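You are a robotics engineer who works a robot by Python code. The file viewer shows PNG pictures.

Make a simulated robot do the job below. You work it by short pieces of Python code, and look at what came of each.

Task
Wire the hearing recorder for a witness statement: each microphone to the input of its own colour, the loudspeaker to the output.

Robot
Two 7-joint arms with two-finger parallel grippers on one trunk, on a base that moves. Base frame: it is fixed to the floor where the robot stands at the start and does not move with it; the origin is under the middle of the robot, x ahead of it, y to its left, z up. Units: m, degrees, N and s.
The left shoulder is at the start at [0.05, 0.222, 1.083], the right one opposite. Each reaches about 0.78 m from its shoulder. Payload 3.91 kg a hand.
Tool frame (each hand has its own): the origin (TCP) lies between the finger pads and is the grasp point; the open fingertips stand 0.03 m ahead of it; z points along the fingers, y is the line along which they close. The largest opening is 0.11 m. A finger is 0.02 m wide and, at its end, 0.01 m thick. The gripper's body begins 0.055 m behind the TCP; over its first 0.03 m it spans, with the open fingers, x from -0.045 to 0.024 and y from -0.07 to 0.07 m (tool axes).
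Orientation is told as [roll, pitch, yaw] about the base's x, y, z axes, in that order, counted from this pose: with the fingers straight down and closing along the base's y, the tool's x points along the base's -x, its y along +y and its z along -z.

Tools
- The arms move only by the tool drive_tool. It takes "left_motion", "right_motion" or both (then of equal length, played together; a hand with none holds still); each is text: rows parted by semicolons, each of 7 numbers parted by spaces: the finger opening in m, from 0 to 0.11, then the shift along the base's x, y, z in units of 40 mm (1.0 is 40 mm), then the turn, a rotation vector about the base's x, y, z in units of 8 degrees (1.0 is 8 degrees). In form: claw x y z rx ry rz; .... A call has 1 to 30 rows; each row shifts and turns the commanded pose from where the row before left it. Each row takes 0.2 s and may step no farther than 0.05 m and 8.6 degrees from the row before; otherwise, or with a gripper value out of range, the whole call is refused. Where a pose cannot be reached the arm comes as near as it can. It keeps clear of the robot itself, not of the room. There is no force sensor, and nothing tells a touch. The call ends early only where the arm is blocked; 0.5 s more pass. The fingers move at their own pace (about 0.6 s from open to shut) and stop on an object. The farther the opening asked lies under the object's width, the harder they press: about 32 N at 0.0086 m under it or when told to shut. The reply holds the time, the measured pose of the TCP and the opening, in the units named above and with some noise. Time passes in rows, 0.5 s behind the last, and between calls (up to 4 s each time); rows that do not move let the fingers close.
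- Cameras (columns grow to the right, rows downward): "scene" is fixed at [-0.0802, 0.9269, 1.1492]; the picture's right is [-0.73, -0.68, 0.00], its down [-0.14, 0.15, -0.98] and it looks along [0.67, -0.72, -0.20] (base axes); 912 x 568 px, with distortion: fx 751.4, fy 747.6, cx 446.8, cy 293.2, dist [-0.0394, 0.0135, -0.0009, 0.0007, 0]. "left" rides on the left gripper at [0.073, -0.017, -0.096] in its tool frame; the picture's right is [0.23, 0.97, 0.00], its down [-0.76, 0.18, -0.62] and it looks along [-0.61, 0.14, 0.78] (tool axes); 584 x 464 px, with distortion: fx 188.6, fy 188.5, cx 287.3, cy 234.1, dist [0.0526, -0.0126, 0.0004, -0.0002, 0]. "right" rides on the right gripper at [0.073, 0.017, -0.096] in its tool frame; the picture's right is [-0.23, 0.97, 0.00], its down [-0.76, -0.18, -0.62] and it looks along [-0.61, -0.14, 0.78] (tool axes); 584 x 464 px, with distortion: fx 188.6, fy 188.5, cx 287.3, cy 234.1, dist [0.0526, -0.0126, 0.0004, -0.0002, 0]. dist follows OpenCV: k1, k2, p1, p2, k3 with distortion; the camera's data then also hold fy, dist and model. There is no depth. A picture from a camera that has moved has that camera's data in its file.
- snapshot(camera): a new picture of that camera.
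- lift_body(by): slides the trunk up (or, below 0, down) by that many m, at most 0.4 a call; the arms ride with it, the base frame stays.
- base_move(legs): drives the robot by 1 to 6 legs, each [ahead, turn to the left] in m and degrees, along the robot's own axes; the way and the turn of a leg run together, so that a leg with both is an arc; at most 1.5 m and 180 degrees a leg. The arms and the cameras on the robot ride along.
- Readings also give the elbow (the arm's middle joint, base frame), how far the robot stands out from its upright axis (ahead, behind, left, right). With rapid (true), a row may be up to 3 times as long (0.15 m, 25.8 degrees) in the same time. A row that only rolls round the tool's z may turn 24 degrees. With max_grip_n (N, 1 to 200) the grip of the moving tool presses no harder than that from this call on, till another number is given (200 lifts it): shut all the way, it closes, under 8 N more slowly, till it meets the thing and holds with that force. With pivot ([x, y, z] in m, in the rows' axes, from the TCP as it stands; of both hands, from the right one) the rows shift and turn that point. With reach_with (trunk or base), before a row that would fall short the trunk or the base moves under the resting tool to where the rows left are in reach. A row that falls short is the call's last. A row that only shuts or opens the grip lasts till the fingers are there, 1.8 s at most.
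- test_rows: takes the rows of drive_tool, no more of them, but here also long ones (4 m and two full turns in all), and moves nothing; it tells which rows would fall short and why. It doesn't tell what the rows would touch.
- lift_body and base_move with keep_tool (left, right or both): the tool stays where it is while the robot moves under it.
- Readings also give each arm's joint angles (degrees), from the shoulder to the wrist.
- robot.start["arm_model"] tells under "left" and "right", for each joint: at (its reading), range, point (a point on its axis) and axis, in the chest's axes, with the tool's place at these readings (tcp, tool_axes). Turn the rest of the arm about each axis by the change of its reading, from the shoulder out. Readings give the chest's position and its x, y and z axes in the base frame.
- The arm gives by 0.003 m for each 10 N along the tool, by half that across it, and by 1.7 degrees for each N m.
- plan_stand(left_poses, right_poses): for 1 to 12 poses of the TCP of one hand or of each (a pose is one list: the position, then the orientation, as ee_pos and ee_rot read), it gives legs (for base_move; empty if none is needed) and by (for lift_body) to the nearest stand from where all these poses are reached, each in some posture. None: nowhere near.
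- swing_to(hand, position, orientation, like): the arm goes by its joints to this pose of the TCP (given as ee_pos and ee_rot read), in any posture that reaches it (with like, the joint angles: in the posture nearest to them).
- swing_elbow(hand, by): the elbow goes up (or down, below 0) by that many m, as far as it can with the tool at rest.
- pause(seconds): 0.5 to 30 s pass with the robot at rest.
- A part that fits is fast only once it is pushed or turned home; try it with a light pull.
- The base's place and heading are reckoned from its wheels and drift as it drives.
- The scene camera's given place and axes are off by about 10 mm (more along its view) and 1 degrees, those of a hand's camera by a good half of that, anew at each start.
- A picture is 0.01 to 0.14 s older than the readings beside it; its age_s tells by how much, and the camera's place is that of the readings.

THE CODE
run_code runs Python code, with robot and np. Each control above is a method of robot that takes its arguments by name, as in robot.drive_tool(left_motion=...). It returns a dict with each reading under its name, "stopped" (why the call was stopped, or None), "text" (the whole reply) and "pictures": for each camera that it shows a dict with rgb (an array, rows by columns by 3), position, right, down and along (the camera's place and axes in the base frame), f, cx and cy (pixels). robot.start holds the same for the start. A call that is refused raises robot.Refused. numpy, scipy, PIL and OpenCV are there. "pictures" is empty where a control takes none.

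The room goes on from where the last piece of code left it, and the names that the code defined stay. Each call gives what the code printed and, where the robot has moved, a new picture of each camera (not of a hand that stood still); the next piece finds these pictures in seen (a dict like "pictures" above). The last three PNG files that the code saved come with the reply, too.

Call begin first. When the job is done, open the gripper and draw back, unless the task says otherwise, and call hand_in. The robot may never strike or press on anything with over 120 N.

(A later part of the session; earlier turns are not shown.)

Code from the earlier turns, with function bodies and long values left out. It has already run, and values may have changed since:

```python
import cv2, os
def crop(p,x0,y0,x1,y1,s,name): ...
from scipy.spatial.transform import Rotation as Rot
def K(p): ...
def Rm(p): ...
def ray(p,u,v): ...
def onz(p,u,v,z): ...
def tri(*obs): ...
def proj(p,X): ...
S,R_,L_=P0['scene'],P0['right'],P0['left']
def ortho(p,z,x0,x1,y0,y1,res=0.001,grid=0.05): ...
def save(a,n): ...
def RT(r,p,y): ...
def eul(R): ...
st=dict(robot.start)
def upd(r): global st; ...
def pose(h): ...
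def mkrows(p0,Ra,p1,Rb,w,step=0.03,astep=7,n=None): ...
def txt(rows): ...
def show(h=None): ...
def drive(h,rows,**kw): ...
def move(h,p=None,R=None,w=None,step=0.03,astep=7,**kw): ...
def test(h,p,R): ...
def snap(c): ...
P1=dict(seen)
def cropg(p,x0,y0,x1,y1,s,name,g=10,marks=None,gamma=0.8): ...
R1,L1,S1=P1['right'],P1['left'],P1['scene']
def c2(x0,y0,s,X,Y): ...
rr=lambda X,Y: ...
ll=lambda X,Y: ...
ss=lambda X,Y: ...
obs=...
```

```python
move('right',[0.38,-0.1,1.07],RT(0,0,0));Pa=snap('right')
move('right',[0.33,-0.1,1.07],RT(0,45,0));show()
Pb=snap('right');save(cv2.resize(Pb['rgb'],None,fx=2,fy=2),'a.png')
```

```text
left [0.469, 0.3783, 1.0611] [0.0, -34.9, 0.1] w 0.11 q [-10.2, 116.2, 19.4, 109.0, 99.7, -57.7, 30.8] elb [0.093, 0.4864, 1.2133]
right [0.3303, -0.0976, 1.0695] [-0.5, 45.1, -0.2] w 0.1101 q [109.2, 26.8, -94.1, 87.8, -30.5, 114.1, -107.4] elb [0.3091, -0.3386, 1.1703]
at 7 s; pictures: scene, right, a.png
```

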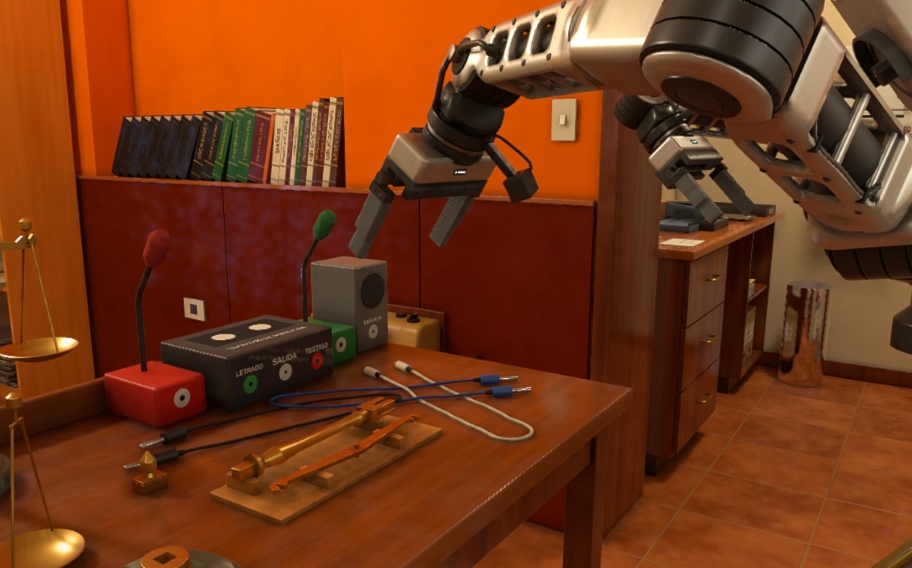

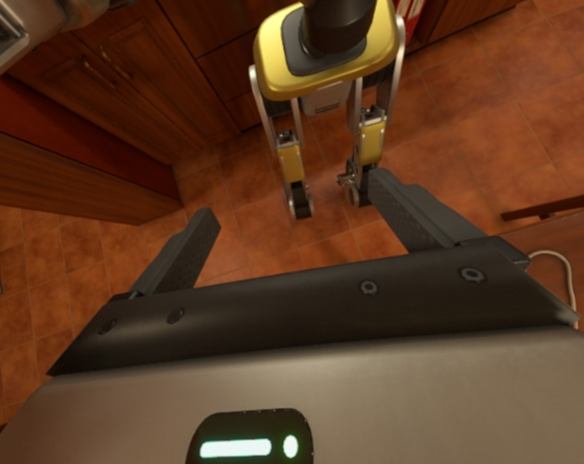

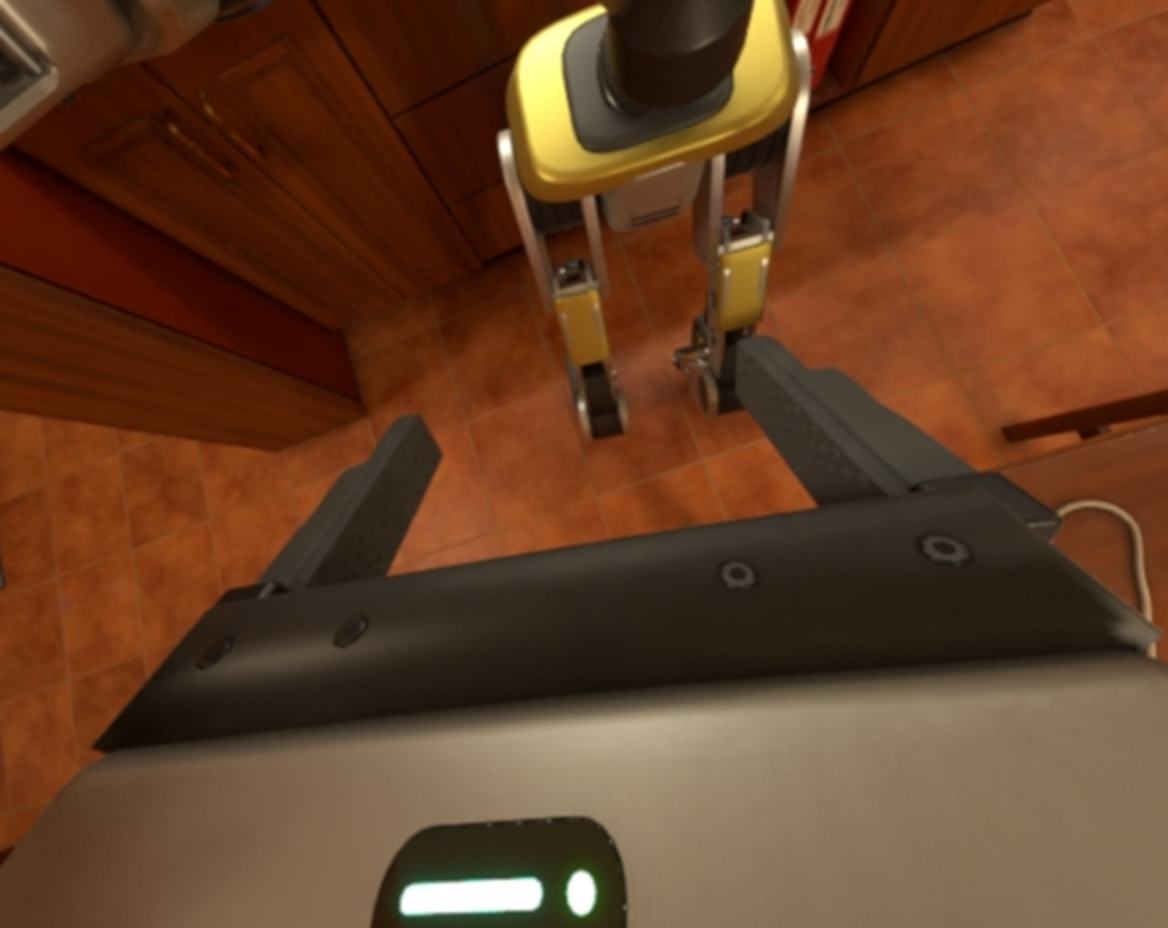

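```python
for n,(u,v) in {'cab1':(172,165),'cab2':(241,132),'cab3':(406,56),'cab4':(515,5),'pillar':(183,207),'pillar2':(139,225),'leg':(503,217),'wheelR':(303,218),'wheelL':(362,206)}.items(): print(n,onz(Pb,u,v,0))
for z in (0.65,0.75,0.85): print(z,onz(Pb,275,99,z),onz(Pb,395,58,z),onz(Pb,335,50,z))
save(cv2.resize(Pa['rgb'],None,fx=2,fy=2),'a.png')
print(onz(L_,220,103,0),onz(L_,370,118,0), onz(L_,68,108,0.805),onz(L_,500,141,0.805))
```

```text
cab1 [-0.4509 -1.0155  0.    ]
cab2 [-0.5655 -0.4668  0.    ]
cab3 [-0.7449  0.6331  0.    ]
cab4 [-0.8566  1.2334  0.    ]
pillar [-0.1245 -0.9651  0.    ]
pillar2 [-0.0594 -1.3186  0.    ]
leg [0.3101 0.8777 0.    ]
wheelR [ 0.1139 -0.1431  0.    ]
wheelL [0.11   0.2186 0.    ]
0.65 [-0.1411 -0.1316  0.65  ] [-0.1516  0.2157  0.65  ] [-0.234   0.0669  0.65  ]
0.75 [-0.0503 -0.1219  0.75  ] [-0.0589  0.1608  0.75  ] [-0.1259  0.0397  0.75  ]
0.85 [ 0.0405 -0.1122  0.85  ] [0.0339 0.1058 0.85  ] [-0.0178  0.0124  0.85  ]
[0.4301 0.0538 0.    ] [0.3126 0.856  0.    ] [0.3905 0.0027 0.805 ] [0.2585 0.8106 0.805 ]
at 7 s; pictures: a.png
```

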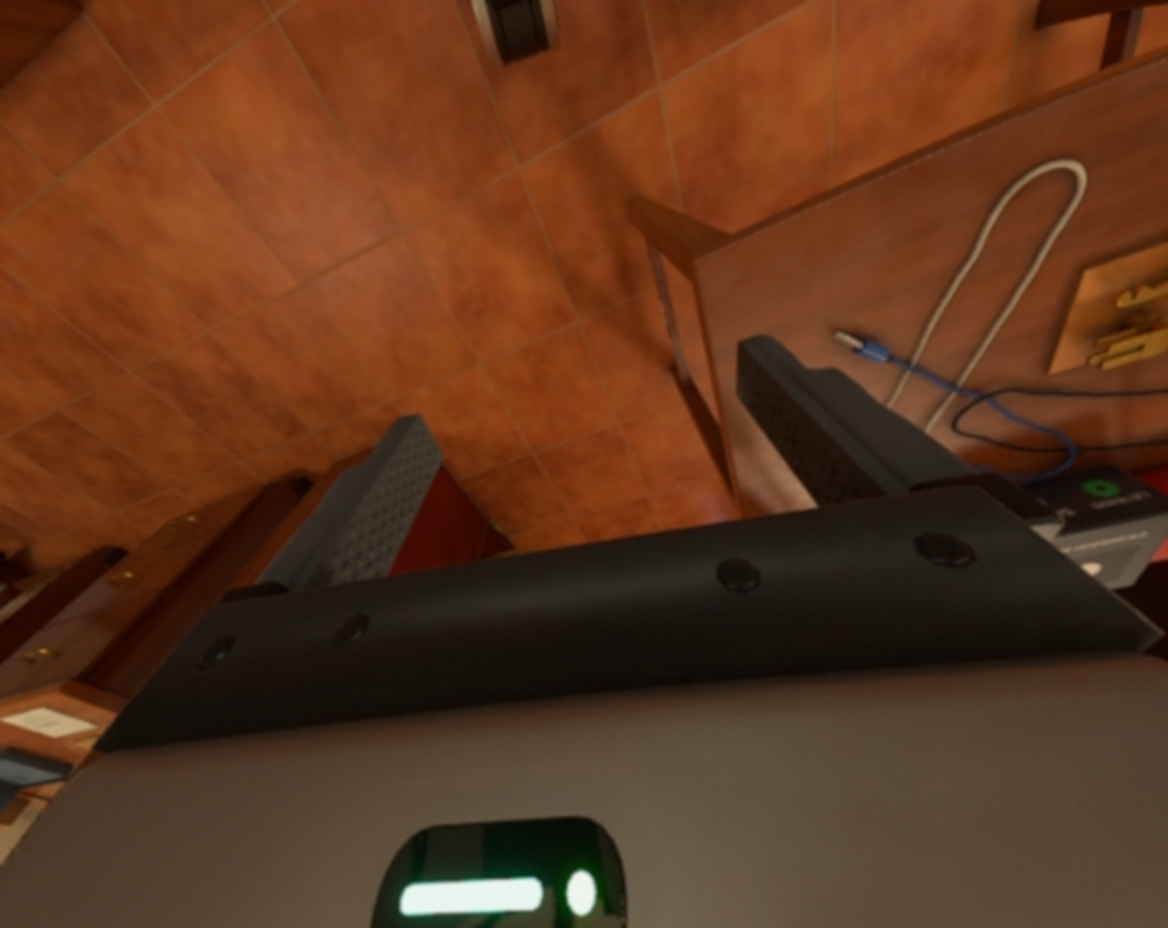

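```python
move('right',[0.36,-0.15,1.08],RT(0,-15,0))
move('left',[0.34,0.28,1.1],RT(0,-15,0));show()
r=upd(robot.base_move(legs=[[0,69],[0.19,0],[0,-59.6]]));print(r['text'])
```

```text
left [0.3412, 0.2799, 1.101] [-0.2, -15.3, 0.1] w 0.11 q [1.2, 125.6, 27.0, 121.9, 124.3, -79.6, 41.7] elb [0.0644, 0.4603, 1.2627]
right [0.3604, -0.151, 1.0815] [0.2, -14.8, 0.2] w 0.1101 q [124.4, 46.0, -89.5, 120.4, -70.8, 95.4, -104.8] elb [0.2339, -0.4195, 1.209]
clock: 18.3
left_ee_pos: [0.3591, 0.5078, 1.1]
left_ee_rot: [-0.2, -15.4, 10.0]
left_width: 0.11
left_joint angles: [1.2, 125.5, 27.0, 122.0, 124.4, -79.6, 41.8]
left_elbow: [0.0576, 0.6364, 1.2626]
right_ee_pos: [0.4519, 0.087, 1.0811]
right_ee_rot: [0.2, -14.9, 10.0]
right_width: 0.1101
right_joint angles: [124.3, 46.0, -89.4, 120.4, -70.9, 95.4, -104.7]
right_elbow: [0.3751, -0.2027, 1.2041]
trunk travel left (down, up): [-0.325, 0.158]
robot x, y, heading: [0.0731, 0.1701, 9.6]
stands out: [0.388, 0.293, 0.534, 0.481]
chest position: [0.0717, 0.1728, 1.083]
chest axes: [[0.9851, 0.1717, 0.0], [-0.1717, 0.9851, -0.0002], [-0.0001, 0.0002, 1.0]]
at 18 s; pictures: scene, right, left
```

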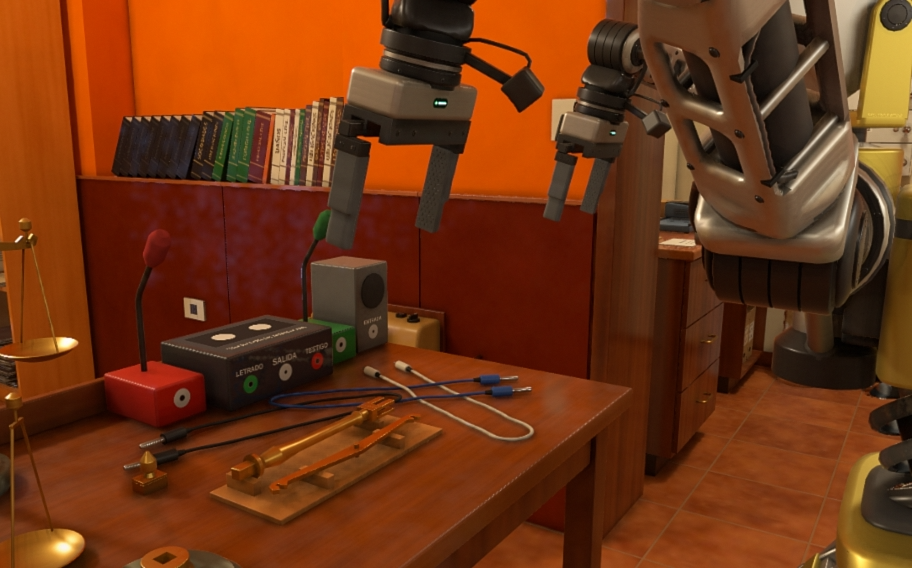

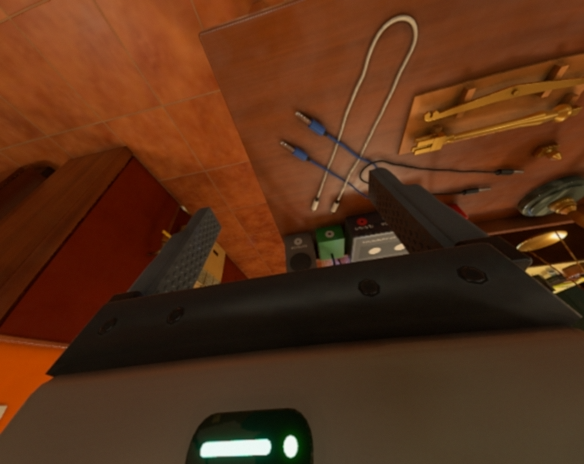

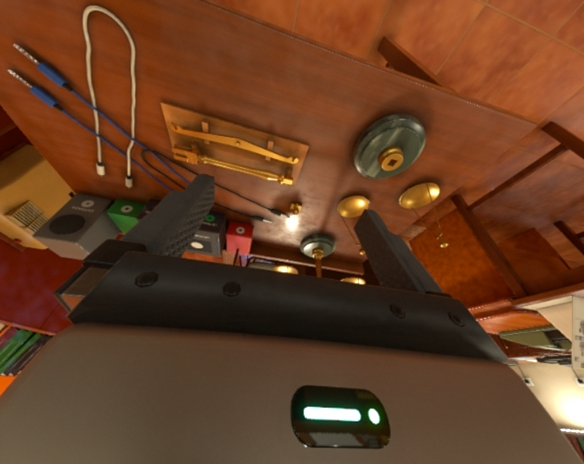

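```python
from scipy.optimize import least_squares
AM=robot.start['arm_model']
def chest(dx=0,dz=0):
    A=np.array(st['chest axes']).T; return np.array(st['chest position'])+A[:,0]*dx+np.array([0,0,dz]),A
def fk(h,q,ch=None,pts=False):
    m=AM[h];R=np.eye(3);t=np.zeros(3);P=[]
    for i in range(7):
        a=np.array(m['axis'][i]);p=np.array(m['point'][i]);P.append(R@p+t)
        Ri=Rot.from_rotvec(a/np.linalg.norm(a)*np.radians(q[i]-m['at'][i])).as_matrix()
        t=R@(p-Ri@p)+t;R=R@Ri
    c,A=ch or chest()
    pos=c+A@(R@np.array(m['tcp'])+t);Rt=A@R@np.array(m['tool_axes']).T
    if pts: return pos,Rt,[c+A@x for x in P]
    return pos,Rt
def ik(h,p,R,q0,ch=None,reg=1e-4):
    rg=np.array(AM[h]['range']);ch=ch or chest()
    def f(q):
        pp,RR=fk(h,q,ch)
        mid=(q-rg.mean(1))/((rg[:,1]-rg[:,0])/2)
        return np.r_[(pp-p)*10,Rot.from_matrix(RR@R.T).as_rotvec()*2,0.01*mid**3]
    s=least_squares(f,np.clip(q0,rg[:,0]+1,rg[:,1]-1),bounds=(rg[:,0],rg[:,1]),max_nfev=60,x_scale=30)
    return s.x,np.linalg.norm(s.fun[:6])
def iks(h,p,R,ch=None,n=8):
    rg=np.array(AM[h]['range']);out=[];rs=np.random.RandomState(0)
    for i in range(n):
        q,e=ik(h,np.array(p),R,st[h+'_joint angles'] if i==0 else rs.uniform(rg[:,0],rg[:,1]),ch)
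        if e<0.01 and not any(np.abs(q-o).max()<15 for o in out): out.append(q)
    return out
for h in('left','right'): print(fk(h,st[h+'_joint angles'])[0],st[h+'_ee_pos'])
def tcp_for(g,R,d=0.024): return np.array(g)-R[:,2]*d
T={'W1':([0.69,0.168,0.812],-12),'W2':([0.703,0.218,0.812],-12),'B1':([0.553,0.128,0.812],-127),'B2':([0.505,0.15,0.812],-125),'K1':([0.687,0.537,0.812],95),'K2':([0.642,0.575,0.812],87),
'spk':([0.79,0.116,0.835],9.8),'gmic':([0.768,0.206,0.835],9.8),'TEST':([0.726,0.285,0.835],9.8),'SAL':([0.716,0.348,0.835],9.8),'LET':([0.705,0.41,0.835],9.8),'rmic':([0.72,0.495,0.835],9.8)}
ch=chest(0.1,0.0)
np.set_printoptions(precision=4,suppress=True,linewidth=200)
for k,(g,y) in T.items():
    for h in('left','right'):
        R=RT(0,-25,y);so=iks(h,tcp_for(g,R),R,ch,6)
        print(k,h,[ (np.round(q).astype(int).tolist(),round(fk(h,q,ch,1)[2][3][2],2)) for q in so])
```

```text
[0.359  0.5079 1.1004] [0.3591, 0.5078, 1.1]
[0.4518 0.0871 1.0809] [0.4519, 0.087, 1.0811]
W1 left [([87, -2, -101, 76, -113, 66, -117], np.float64(1.06))]
W1 right [([92, 26, -107, 100, -116, 77, -78], np.float64(1.09)), ([85, 28, -98, 100, 59, -83, 98], np.float64(1.06))]
W2 left [([88, 6, -102, 80, -112, 63, -121], np.float64(1.07))]
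W2 right [([92, 16, -107, 89, -113, 77, -79], np.float64(1.09)), ([85, 18, -98, 89, 60, -83, 97], np.float64(1.06))]
B1 left [([82, 1, -95, 77, -74, 72, 114], np.float64(1.04))]
B1 right [([97, 21, -114, 96, -73, 90, 27], np.float64(1.11)), ([93, 23, -108, 96, 103, -95, -152], np.float64(1.09))]
B2 left [([83, 9, -96, 94, -77, 68, 125], np.float64(1.04))]
B2 right [([98, 18, -113, 103, -72, 88, 35], np.float64(1.11)), ([93, 19, -108, 103, 104, -93, -143], np.float64(1.09))]
K1 left [([84, 24, -94, 63, -113, 95, -55], np.float64(1.05)), ([87, 24, -101, 63, 73, -92, 126], np.float64(1.07))]
K1 right []
K2 left [([80, 39, -89, 82, -118, 96, -59], np.float64(1.04)), ([86, 39, -98, 82, 67, -92, 123], np.float64(1.06)), ([93, 37, -109, 82, -107, 87, -55], np.float64(1.09))]
K2 right []
spk left []
spk right [([89, 35, -99, 84, -110, 65, -125], np.float64(1.08)), ([45, -23, 19, 84, 152, 96, 165], np.float64(0.9))]
gmic left [([87, -10, -99, 49, -109, 70, -115], np.float64(1.07))]
gmic right [([90, 22, -101, 80, -111, 67, -115], np.float64(1.08))]
TEST left [([91, 9, -102, 77, -111, 70, -106], np.float64(1.09))]
TEST right [([91, 10, -102, 78, -111, 70, -106], np.float64(1.09))]
SAL left [([91, 21, -102, 86, -112, 69, -109], np.float64(1.09))]
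SAL right [([90, -2, -101, 66, -110, 71, -106], np.float64(1.08)), ([98, -5, -114, 66, 82, -63, 76], np.float64(1.12))]
LET left [([90, 31, -101, 91, -113, 68, -114], np.float64(1.08))]
LET right [([87, -16, -98, 48, -111, 72, -111], np.float64(1.07)), ([88, -16, -101, 48, 72, -71, 70], np.float64(1.07))]
rmic left [([88, 40, -98, 85, -110, 64, -128], np.float64(1.07)), ([45, -22, 24, 86, 152, 96, 160], np.float64(0.9))]
rmic right []
at 18 s; pictures: none, as the robot has not moved
```

```python
r=upd(robot.base_move(legs=[[0.10,0]]));print(r['text'])
```

```text
STOPPED: stopped in leg 1: the robot was blocked (the scanner: something stands in the base's way); the commanded pose is now the measured one
clock: 22.5
left_ee_pos: [0.4262, 0.519, 1.0998]
left_ee_rot: [-0.2, -15.4, 9.9]
left_width: 0.11
left_joint angles: [1.2, 125.5, 27.0, 122.0, 124.4, -79.5, 41.8]
left_elbow: [0.1229, 0.647, 1.2656]
right_ee_pos: [0.5203, 0.0978, 1.081]
right_ee_rot: [0.2, -14.8, 10.0]
right_width: 0.1101
right_joint angles: [124.3, 46.0, -89.4, 120.4, -70.9, 95.4, -104.7]
right_elbow: [0.4413, -0.192, 1.2092]
trunk travel left (down, up): [-0.325, 0.158]
robot x, y, heading: [0.1401, 0.1789, 9.6]
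stands out: [0.388, 0.293, 0.534, 0.481]
chest position: [0.1392, 0.185, 1.0828]
chest axes: [[0.9852, 0.1714, 0.0], [-0.1714, 0.9852, 0.0], [0.0, 0.0, 1.0]]
stopped in leg 1: the robot was blocked (the scanner: something stands in the base's way); the commanded pose is now the measured one
at 22 s; pictures: scene, right, left
```

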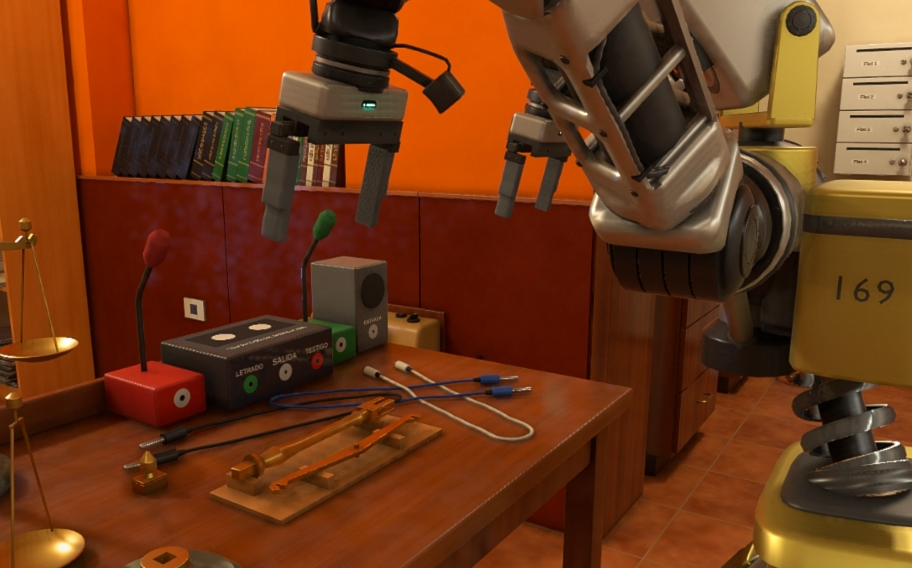

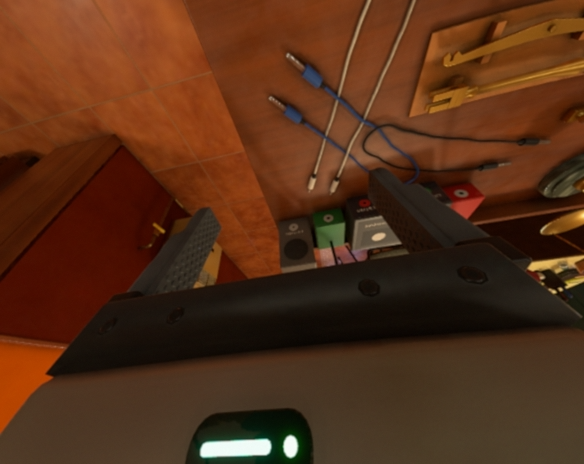

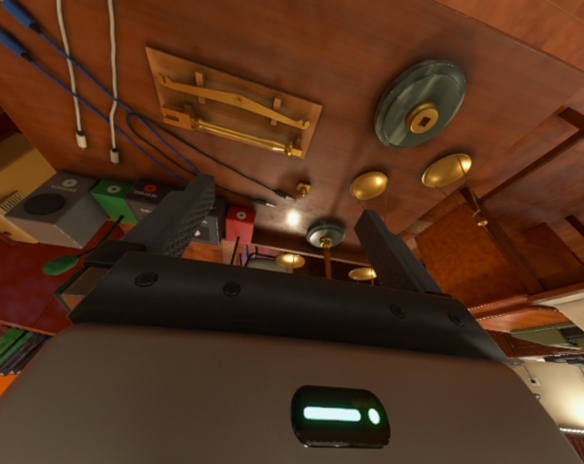

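```python
P2=dict(seen)
YAW=9.8
U=np.array([np.cos(np.radians(YAW)),np.sin(np.radians(YAW)),0]);V=np.array([-U[1],U[0],0]);Z=np.array([0,0,1.])
O=np.array([0.7316,0.3505,0.0])
def tf(u,v,z): return O+u*U+v*V+z*Z
def ft(p): p=np.array(p)-O;return np.array([p@U,p@V,p[2]])
print('ghead',ft(tri((S,324,224),(P2['left'],60,265))[0]),tri((S,324,224),(P2['left'],60,265)))
print('rhead',ft(tri((S,156,248),(L1,321,242))[0]),tri((S,156,248),(L1,321,242)))
print('spk top',ft(tri((S,386,261),(L1,137,203))[0]))
print('pan',ft(tri((S,38,348),(P2['left'],290,261))[0]),tri((S,38,348),(P2['left'],290,261)))
print('pan2',ft(tri((S,40,548),(P2['left'],369,185))[0]),tri((S,40,548),(P2['left'],369,185)))
print('finial',ft(tri((S,148,482),(P2['left'],303,188))[0]))
for k,(g,y) in T.items():
    for h in('left','right'):
        R=RT(0,-25,y);so=iks(h,tcp_for(g,R),R,None,4)
        print(k,h,[ (np.round(q).astype(int).tolist()) for q in so])
```

```text
ghead [ 0.1023 -0.1838  1.0163] (array([0.8637, 0.1868, 1.0163]), [0.0062, 0.0062])
rhead [0.0628 0.1517 0.9998] (array([0.7677, 0.5106, 0.9998]), [0.0259, 0.0259])
spk top [ 0.078  -0.3101  0.939 ]
pan [0.0871 0.2972 0.9274] (array([0.7668, 0.6582, 0.9274]), [0.0043, 0.0043])
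pan2 [-0.1263  0.4237  0.8201] (array([0.5351, 0.7465, 0.8201]), [0.0051, 0.0051])
finial [-0.0724  0.2847  0.8102]
W1 left [[86, -4, -100, 67, -111, 64, -124]]
W1 right [[91, 24, -106, 91, -115, 76, -84], [79, 25, -90, 91, 55, -85, 90]]
W2 left [[87, 4, -101, 70, -109, 62, -128]]
W2 right [[90, 14, -105, 80, -113, 75, -86], [83, 15, -95, 80, 60, -82, 91]]
B1 left [[82, -1, -94, 67, -72, 75, 108]]
B1 right [[97, 19, -114, 88, -73, 92, 21]]
B2 left [[83, 8, -96, 86, -75, 70, 119]]
B2 right [[97, 17, -114, 96, -72, 90, 29]]
K1 left [[88, 17, -105, 48, -103, 89, -61], [85, 17, -97, 48, 69, -92, 118]]
K1 right []
K2 left [[82, 34, -92, 72, -117, 93, -64], [86, 33, -99, 72, 68, -90, 118]]
K2 right []
spk left []
spk right [[89, 31, -98, 73, -107, 63, -132], [51, -23, 25, 73, 150, 90, 165]]
gmic left [[86, -18, -96, 30, -108, 68, -127]]
gmic right [[89, 18, -100, 69, -108, 66, -122]]
TEST left [[90, 6, -101, 67, -109, 69, -113]]
TEST right [[90, 7, -101, 68, -109, 69, -113]]
SAL left [[90, 17, -101, 76, -110, 67, -115]]
SAL right [[88, -6, -99, 54, -109, 70, -115]]
LET left [[90, 28, -100, 82, -111, 66, -120]]
LET right [[85, -22, -96, 31, -109, 70, -122]]
rmic left [[88, 35, -98, 75, -107, 63, -134], [52, -22, 29, 75, 149, 91, 160]]
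rmic right []
at 22 s; pictures: none, as the robot has not moved
```

```python
def RTt(p,y,r=0): return RT(r,p,y+YAW)
def view(h):
    r=robot.snapshot(camera=h);upd(r);p=dict(r['pictures'][h]);p['h']=h;p['tcp']=np.array(r[h+'_ee_pos']);p['R']=RT(*r[h+'_ee_rot']);p['w']=r[h+'_width'];return p
move('right',tf(-0.28,-0.38,1.05),RTt(-25,0))
VL=[]
plan=[(-0.14,0.08,0.98,-30,0),(-0.07,0.06,0.92,-30,0),(-0.07,0.12,0.92,-35,-30),(-0.07,-0.02,0.92,-15,0),(-0.08,-0.08,0.92,-40,0),(-0.08,-0.06,0.92,-25,35),(-0.07,0.02,0.92,-25,-45),(-0.12,0.0,0.95,-50,-10)]
for u,v,z,p,y in plan:
    t=test('left',tf(u,v,z),RTt(p,y))
    if 'every row' not in t: print(u,v,t);continue
    move('left',tf(u,v,z),RTt(p,y));robot.pause(seconds=0.5);VL.append(view('left'));print(ft(st['left_ee_pos']),end=' ');show('left')
def sheet(ps,name,n=4,s=0.75,y1=280):
    ims=[cv2.resize(p['rgb'][:y1],None,fx=s,fy=s) for p in ps]
    while len(ims)%n: ims.append(ims[0]*0)
    save(np.vstack([np.hstack(ims[i:i+n]) for i in range(0,len(ims),n)]),name)
sheet(VL,'a.png',2,1.0)
```

```text
Traceback (most recent call last):
  File "code15", line 10, in <module>
    move('left',tf(u,v,z),RTt(p,y));robot.pause(seconds=0.5);VL.append(view('left'));print(ft(st['left_ee_pos']),end=' ');show('left')
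                                                                       ~~~~^^^^^^^^
  File "code15", line 3, in view
    r=robot.snapshot(camera=h);upd(r);p=dict(r['pictures'][h]);p['h']=h;p['tcp']=np.array(r[h+'_ee_pos']);p['R']=RT(*r[h+'_ee_rot']);p['w']=r[h+'_width'];return p
                                                                                          ~^^^^^^^^^^^^^
KeyError: 'left_ee_pos'
at 27 s; pictures: scene, right, left
```

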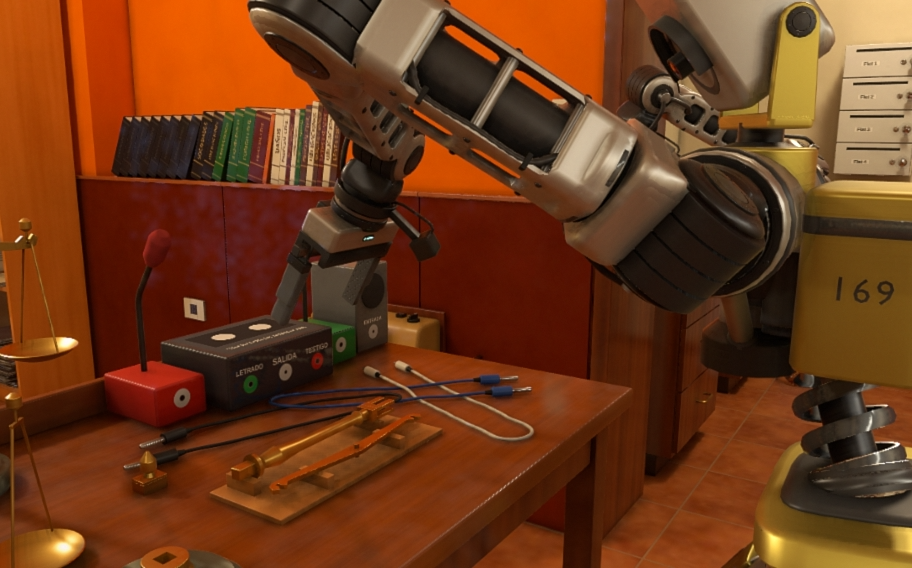

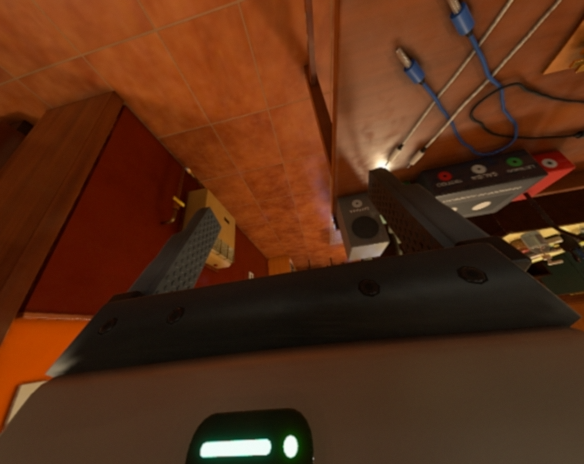

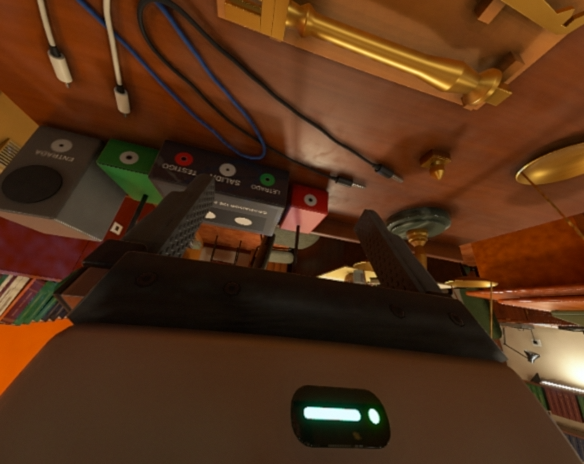

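```python
r=robot.snapshot(camera='left');print(r.keys(),r['text'])
for i in range(4):
    r=upd(robot.pause(seconds=0.5));p=robot.snapshot(camera='left')['pictures']['left']
    t,R=pose('left')
    print(t,st['left_ee_rot'],p['position'],R.T@(p['position']-t),(R.T@Rm(p)).ravel(),st['chest position'])
```

```text
dict_keys(['stopped', 'text', 'taken', 'pictures']) taken
[0.5798 0.4048 0.9816] [-0.2, -29.8, 10.1] [0.4742 0.37   1.0273] [ 0.0728 -0.0161 -0.0943] [ 0.2279 -0.762  -0.6062  0.9737  0.1802  0.1394  0.0031 -0.622   0.783 ] [0.1389, 0.1845, 1.0824]
[0.5798 0.4048 0.9816] [-0.3, -29.8, 10.1] [0.4742 0.37   1.0273] [ 0.0728 -0.0162 -0.0943] [ 0.2281 -0.762  -0.6061  0.9736  0.1794  0.1409  0.0014 -0.6223  0.7828] [0.1389, 0.1845, 1.0824]
[0.5798 0.4048 0.9815] [-0.3, -29.8, 10.1] [0.4742 0.37   1.0273] [ 0.0728 -0.0162 -0.0944] [ 0.2279 -0.7621 -0.6061  0.9737  0.1792  0.1408  0.0014 -0.6223  0.7828] [0.1389, 0.1845, 1.0824]
[0.5798 0.4048 0.9815] [-0.2, -29.8, 10.1] [0.4742 0.37   1.0273] [ 0.0728 -0.0161 -0.0944] [ 0.2279 -0.7621 -0.6061  0.9737  0.1802  0.1394  0.0031 -0.6219  0.783 ] [0.1389, 0.1845, 1.0824]
at 29 s; pictures: scene
```

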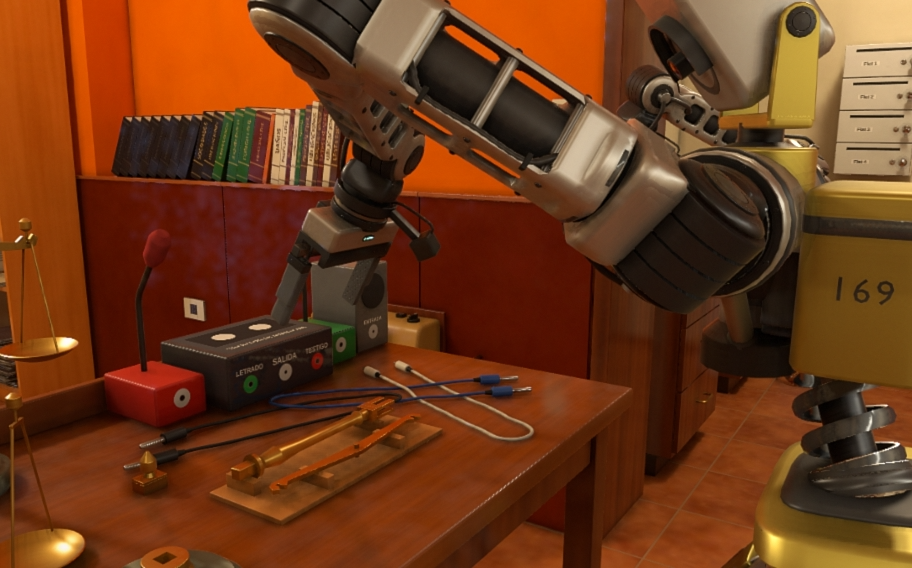

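```python
def view(h,wait=0.5):
    if wait: upd(robot.pause(seconds=wait))
    p=dict(robot.snapshot(camera=h)['pictures'][h]);p['h']=h
    if h!='scene':
        p['tcp'],p['R']=pose(h);p['w']=st[h+'_width'];p['q']=list(st[h+'_joint angles']);p['ch']=chest()
    p['t']=st['clock'];return p
VL=[]
for u,v,z,p,y in plan:
    t=test('left',tf(u,v,z),RTt(p,y))
    if 'every row' not in t: print(u,v,t);continue
    move('left',tf(u,v,z),RTt(p,y));a=view('left');VL.append(a)
    f,_=fk('left',a['q'])
    print(ft(a['tcp']),st['left_ee_rot'],'cam in tool',a['R'].T@(a['position']-a['tcp']),'fk-read',a['R'].T@(f-a['tcp']),a['q'],st['chest position'])
def sheet(ps,name,n=4,s=0.75,y1=280):
    ims=[cv2.resize(p['rgb'][:y1],None,fx=s,fy=s) for p in ps]
    while len(ims)%n: ims.append(ims[0]*0)
    save(np.vstack([np.hstack(ims[i:i+n]) for i in range(0,len(ims),n)]),name)
sheet(VL,'a.png',2,1.0)
```

```text
[-0.1382  0.0796  0.9796] [-0.1, -30.1, 9.7] cam in tool [ 0.0743 -0.0147 -0.0954] fk-read [ 0.0006  0.0009 -0.0004] [-48.7, 144.6, 53.6, 116.2, 85.1, -59.2, 79.0] [0.1389, 0.1845, 1.0824]
-0.07 0.06 left hand would fall short: row 3 (row 3: joint 1, 2 at its end (1 is at the shoulder); short by 0.025 m and 0.0 degrees; another posture of the arm reaches the last pose; with reach_with the robot looks for a place from which the rows are in reach)
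[-0.0712  0.1211  0.9204] [0.6, -35.1, -20.6] cam in tool [ 0.073  -0.0148 -0.0943] fk-read [0.0003 0.0004 0.0003] [-61.4, 134.8, 50.1, 102.8, 88.7, -35.9, 28.5] [0.1389, 0.1845, 1.0824]
-0.07 -0.02 left hand would fall short: row 3, 4, 5 (row 3: joint 1, 2 at its end (1 is at the shoulder); short by 0.027 m and 7.0 degrees; another posture of the arm reaches the last pose; with reach_with the robot looks for a place from which the rows are in reach)
-0.08 -0.08 left hand would fall short: row 3, 4, 5 (row 3: joint 1, 2 at its end (1 is at the shoulder); short by 0.042 m and 6.0 degrees; another posture of the arm reaches the last pose; with reach_with the robot looks for a place from which the rows are in reach)
-0.08 -0.06 left hand would fall short: row 4, 5, 6, 7, 8, 9 (row 4: joint 1, 2 at its end (1 is at the shoulder); short by 0.021 m and 7.0 degrees; another posture of the arm reaches the last pose; with reach_with the robot looks for a place from which the rows are in reach)
-0.07 0.02 left hand would fall short: row 3 (row 3: joint 1, 2 at its end (1 is at the shoulder); short by 0.028 m and 5.0 degrees; another posture of the arm reaches the last pose; with reach_with the robot looks for a place from which the rows are in reach)
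-0.12 0.0 left hand would fall short: row 4 (row 4: joint 1, 2 at its end (1 is at the shoulder); short by 0.019 m and 3.0 degrees; another posture of the arm reaches the last pose; with reach_with the robot looks for a place from which the rows are in reach)
at 32 s; pictures: scene, left, a.png
```

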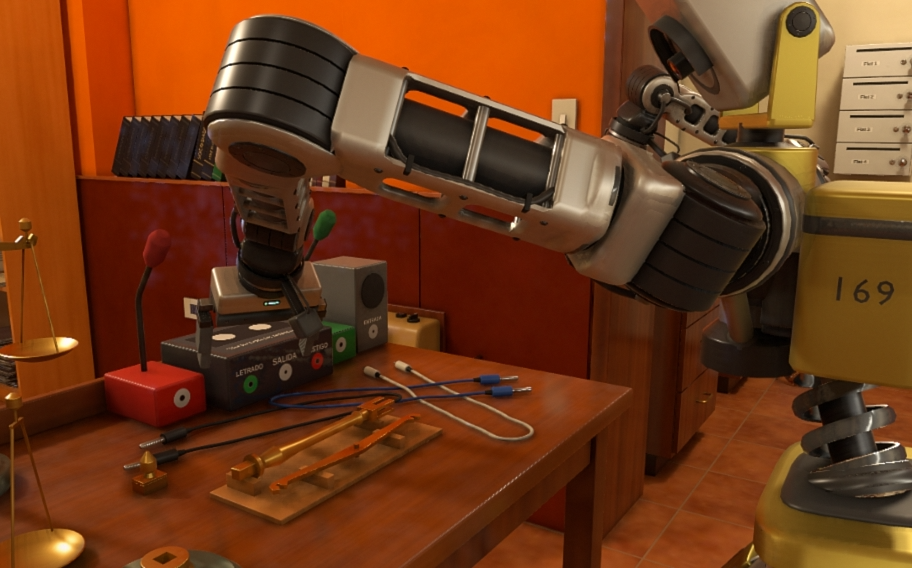

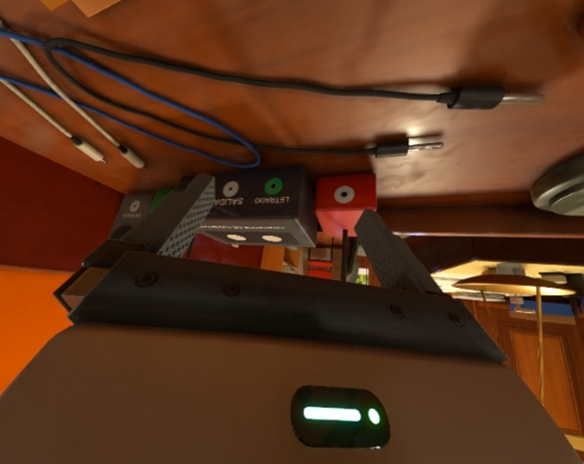

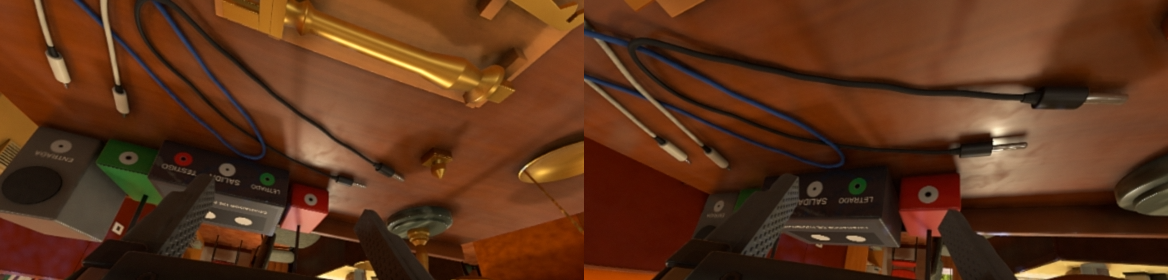

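```python
pt=tf(-0.24,0.10,1.13);Rt=RTt(-25,0)
print(test('left',pt,Rt))
move('left',tf(-0.12,0.12,1.0),RTt(-30,-15));move('left',pt,Rt);show('left')
q0=np.array(st['left_joint angles'])
q1,e=ik('left',pt,Rt,[100,30,-100,110,90,-75,65]);print(q1,e)
for s in np.linspace(0,1,9):
    p,R,P=fk('left',q0+(q1-q0)*s,None,1);print(round(s,2),p,P[3],P[5])
```

```text
every row is in reach
left [0.4776, 0.4071, 1.1317] [0.0, -24.8, 9.7] w 0.11 q [-22.7, 137.1, 60.7, 118.8, 117.6, -78.3, 64.9] elb [0.2145, 0.613, 1.2901]
[132.8484  47.7223 -90.6378 119.1008 106.6551 -95.0591  71.9877] 2.7474001335678453e-05
0.0 [0.4781 0.408  1.1308] [0.2149 0.6158 1.2911] [0.3997 0.3944 1.3033]
0.12 [0.4577 0.5056 1.1609] [0.1363 0.6462 1.2671] [0.3667 0.4826 1.3261]
0.25 [0.4294 0.5709 1.1602] [0.0867 0.6719 1.2144] [0.3298 0.5589 1.3216]
0.38 [0.419  0.5955 1.1383] [0.0768 0.6924 1.1523] [0.3132 0.6092 1.2955]
0.5 [0.4321 0.5804 1.1166] [0.1052 0.7061 1.1029] [0.3268 0.624  1.2686]
0.62 [0.4554 0.5355 1.1087] [0.159  0.7102 1.0838] [0.3597 0.6002 1.2596]
0.75 [0.4727 0.4781 1.113 ] [0.2178 0.7021 1.1029] [0.3904 0.5435 1.2713]
0.88 [0.4784 0.4295 1.1205] [0.2605 0.6797 1.1561] [0.4033 0.4681 1.2907]
1.0 [0.4781 0.4082 1.13  ] [0.2712 0.6428 1.2289] [0.399  0.3946 1.3022]
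at 35 s; pictures: scene, left
```

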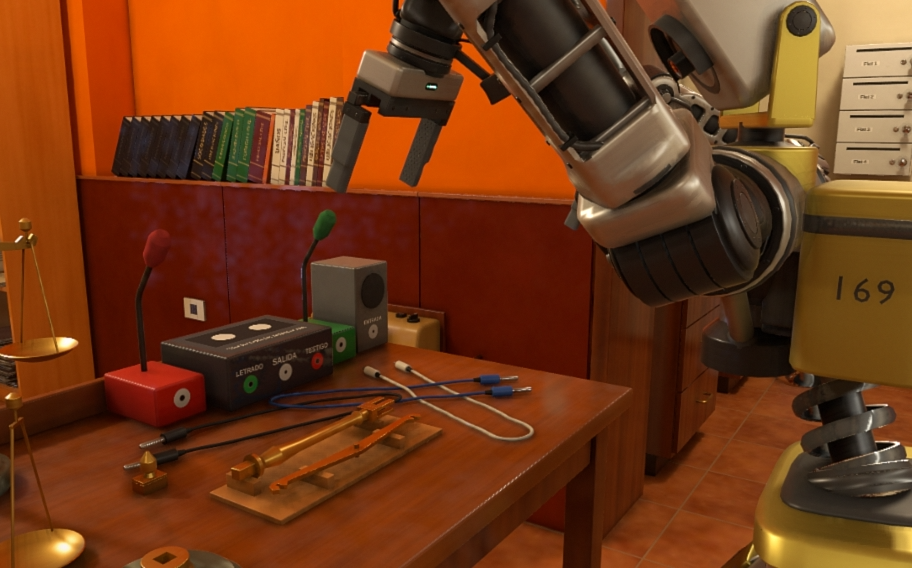

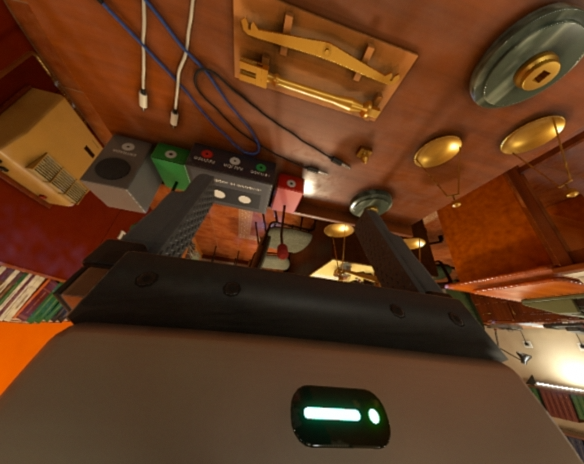

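```python
r=upd(robot.swing_to(hand='left',position=pt.tolist(),orientation=eul(Rt).tolist(),like=q1.tolist()));show('left')
def collect(h,plan,out):
  for u,v,z,p,y in plan:
    t=test(h,tf(u,v,z),RTt(p,y))
    if 'every row' not in t: print(u,v,t);continue
    r=move(h,tf(u,v,z),RTt(p,y))
    if r['stopped']: break
    a=view(h);out.append(a)
    f,_=fk(h,a['q'])
    print(ft(a['tcp']),st[h+'_ee_rot'],'cam in tool',a['R'].T@(a['position']-a['tcp']),'fk-read',a['R'].T@(f-a['tcp']),a['q'],st['chest position'])
if st['left_joint angles'][0]>60:
    collect('left',plan,VL)
    sheet(VL[2:],'a.png',2,1.0)
```

```text
left [0.4775, 0.408, 1.1297] [-0.1, -24.9, 9.8] w 0.11 q [129.2, 47.6, -86.3, 118.9, 105.4, -97.6, 72.6] elb [0.2786, 0.6436, 1.2192]
[-0.1396  0.0774  0.9799] [0.3, -30.1, 9.9] cam in tool [ 0.072  -0.016  -0.0958] fk-read [-0.0007  0.0015 -0.0006] [110.0, 42.4, -100.9, 116.4, 75.1, -77.9, 76.4] [0.1397, 0.1843, 1.0838]
[-0.0696  0.0617  0.9209] [-0.2, -30.1, 9.7] cam in tool [ 0.074  -0.0136 -0.0942] fk-read [0.0014 0.0014 0.0018] [101.0, 34.0, -104.2, 99.7, 69.0, -68.7, 71.4] [0.1393, 0.1853, 1.0827]
[-0.0708  0.1202  0.919 ] [0.2, -35.1, -20.1] cam in tool [ 0.0722 -0.0156 -0.0955] fk-read [-0.0026  0.0007 -0.001 ] [100.3, 51.4, -104.2, 102.6, 79.9, -50.3, 26.5] [0.1403, 0.1847, 1.0808]
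[-0.0699 -0.0203  0.9208] [-0.3, -14.9, 9.8] cam in tool [ 0.0738 -0.0157 -0.0949] fk-read [-0.0001 -0.0005  0.0006] [101.7, 15.6, -103.0, 78.6, 89.8, -75.6, 63.3] [0.1399, 0.1839, 1.0807]
[-0.0807 -0.0792  0.9215] [-0.2, -39.9, 9.9] cam in tool [ 0.0748 -0.0167 -0.0956] fk-read [-0.     -0.0005  0.0009] [104.2, 9.1, -110.1, 93.1, 61.3, -69.4, 94.0] [0.1395, 0.1835, 1.0848]
[-0.0787 -0.0586  0.9192] [0.3, -24.7, 44.6] cam in tool [ 0.0746 -0.0169 -0.0958] fk-read [ 0.0008 -0.0009  0.0003] [101.4, 2.1, -104.5, 72.9, 81.0, -86.7, 105.7] [0.1398, 0.1838, 1.0806]
[-0.0701  0.0193  0.9192] [0.0, -25.6, -34.8] cam in tool [ 0.0737 -0.0155 -0.0957] fk-read [ 0.0012  0.0008 -0.    ] [98.1, 33.0, -99.8, 90.4, 90.9, -59.7, 13.5] [0.1394, 0.1853, 1.0815]
[-0.1207  0.0006  0.9498] [-0.2, -50.0, -0.5] cam in tool [ 0.0715 -0.0156 -0.0965] fk-read [-0.0007 -0.     -0.0005] [99.6, 33.7, -101.9, 120.3, 42.7, -72.4, 88.0] [0.1396, 0.1843, 1.0807]
at 57 s; pictures: scene, left, a.png
```

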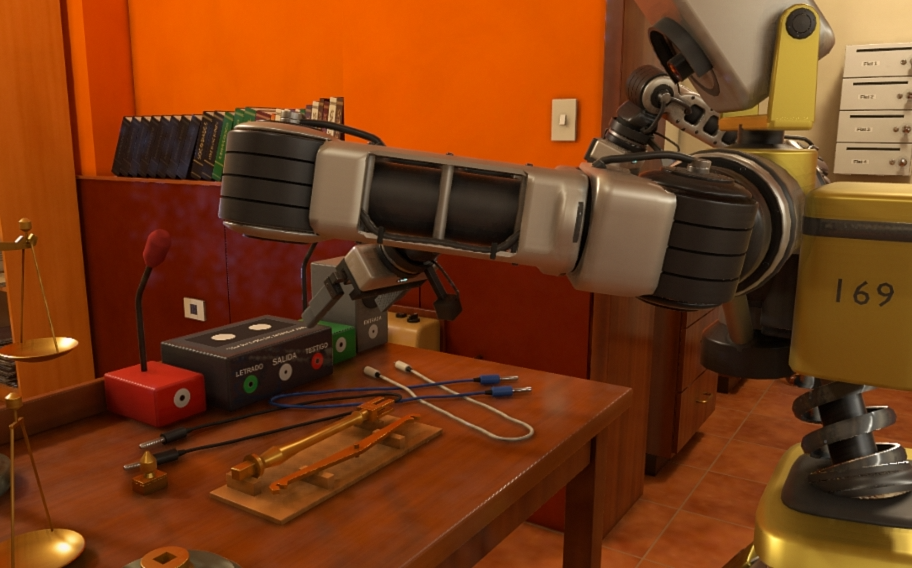

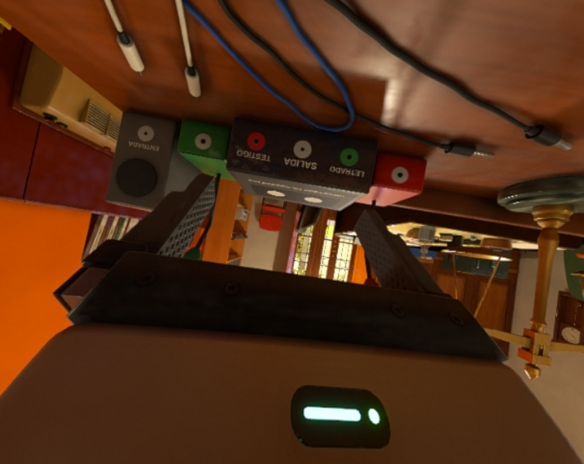

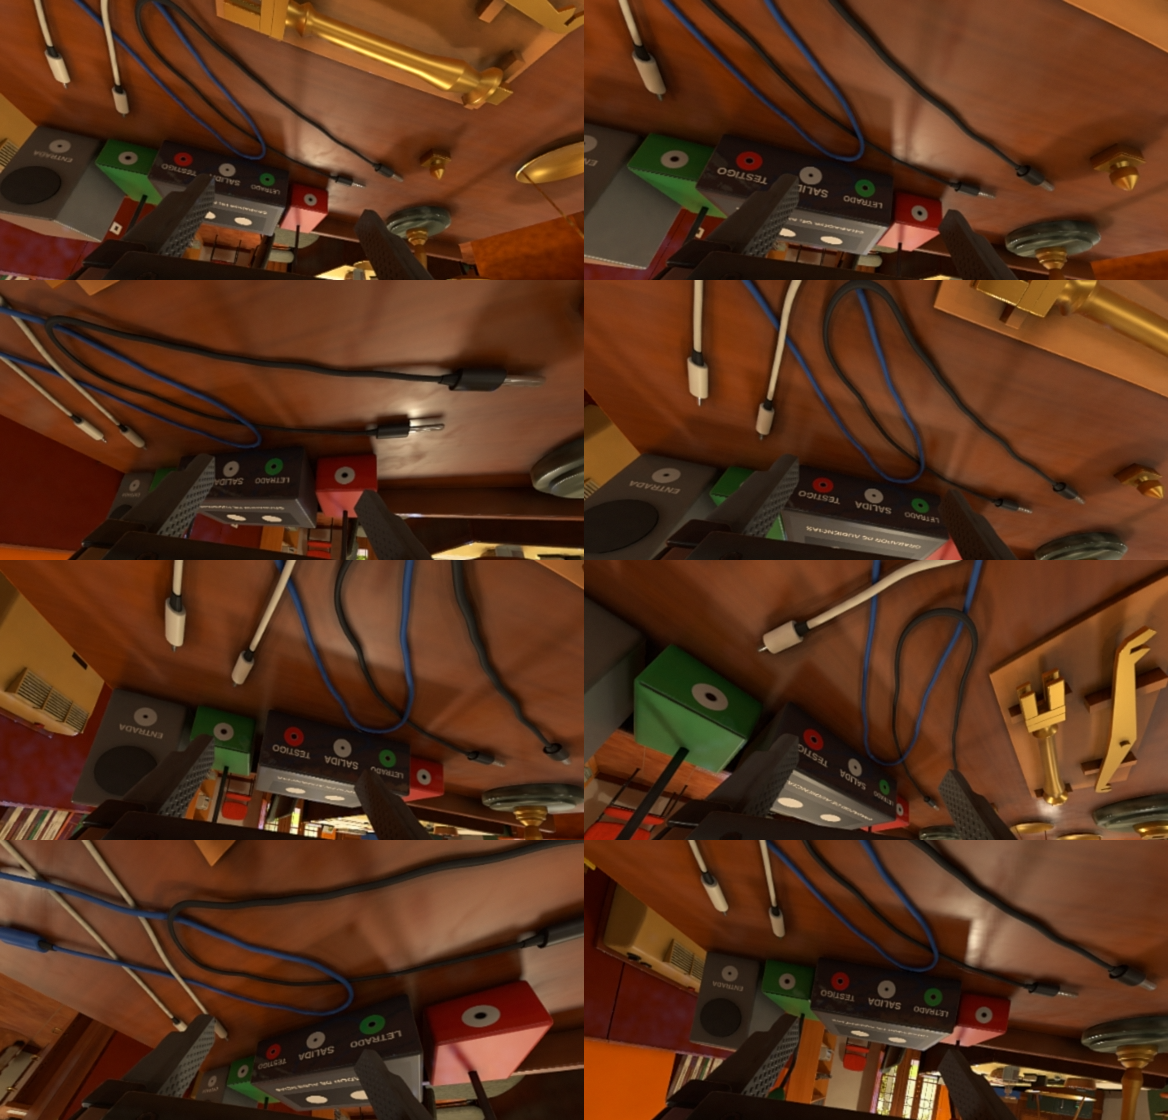

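```python
move('left',tf(-0.2,0.17,1.02),RTt(-25,0))
VR=[]
planR=[(-0.15,-0.2,0.98,-30,0),(-0.06,-0.22,0.92,-30,0),(-0.06,-0.2,0.92,-35,30),(-0.05,-0.16,0.92,-35,-30),(-0.07,-0.10,0.92,-15,0),(-0.08,-0.04,0.92,-40,0),(-0.07,-0.08,0.92,-25,35),(-0.07,-0.11,0.92,-25,-45),(-0.12,-0.14,0.95,-50,10)]
collect('right',planR,VR)
sheet(VR,'a.png',2,1.0)
```

```text
[-0.1491 -0.199   0.9784] [0.4, -29.8, 9.8] cam in tool [ 0.0726  0.017  -0.0954] fk-read [-0.0002  0.0009 -0.0006] [109.6, 42.5, -99.8, 118.3, -104.7, 78.9, -102.1] [0.1396, 0.1853, 1.0819]
[-0.0597 -0.2207  0.9206] [-0.2, -30.2, 9.4] cam in tool [ 0.0716  0.0179 -0.0963] fk-read [ 0.0001  0.0014 -0.0001] [100.4, 38.3, -103.2, 98.8, -110.7, 68.5, -113.2] [0.1396, 0.1854, 1.0819]
[-0.0607 -0.199   0.9194] [-0.2, -34.8, 39.9] cam in tool [ 0.071   0.0171 -0.0972] fk-read [-0.0013  0.001  -0.0008] [97.5, 43.8, -100.9, 99.8, -103.6, 52.8, -147.7] [0.1396, 0.1854, 1.0819]
[-0.0507 -0.1592  0.9211] [0.3, -35.2, -20.3] cam in tool [ 0.0715  0.0167 -0.0952] fk-read [0.0005 0.0001 0.0012] [97.1, 18.6, -101.6, 86.9, -117.6, 86.7, -79.0] [0.1397, 0.1859, 1.0855]
[-0.0697 -0.0999  0.9175] [-0.1, -15.3, 10.2] cam in tool [ 0.0724  0.0164 -0.0979] fk-read [-0.0002  0.0011 -0.0004] [94.8, 15.8, -94.1, 78.6, -98.7, 81.3, -116.5] [0.1397, 0.1859, 1.0855]
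[-0.0793 -0.0396  0.922 ] [0.3, -39.6, 9.4] cam in tool [ 0.073   0.0171 -0.0957] fk-read [0.0002 0.0018 0.0001] [96.5, 9.9, -100.9, 91.8, -124.3, 76.5, -90.3] [0.1397, 0.1859, 1.0855]
[-0.07   -0.0803  0.9198] [0.0, -25.4, 44.8] cam in tool [ 0.0715  0.0162 -0.0963] fk-read [-0.0004  0.0009  0.0007] [95.5, 22.0, -96.6, 86.9, -98.3, 64.0, -146.9] [0.1397, 0.1859, 1.0855]
[-0.0709 -0.1091  0.9205] [0.2, -24.6, -35.2] cam in tool [ 0.0721  0.0167 -0.0955] fk-read [0.0001 0.0007 0.0005] [97.9, 7.8, -100.4, 74.0, -103.0, 91.9, -69.0] [0.1397, 0.1859, 1.0855]
[-0.1189 -0.1397  0.9503] [-0.2, -49.9, 19.8] cam in tool [ 0.0724  0.0171 -0.0965] fk-read [-0.0008 -0.0001 -0.0006] [107.2, 34.3, -111.1, 121.3, -136.3, 67.0, -87.2] [0.1404, 0.1848, 1.0853]
at 80 s; pictures: scene, right, left, a.png
```

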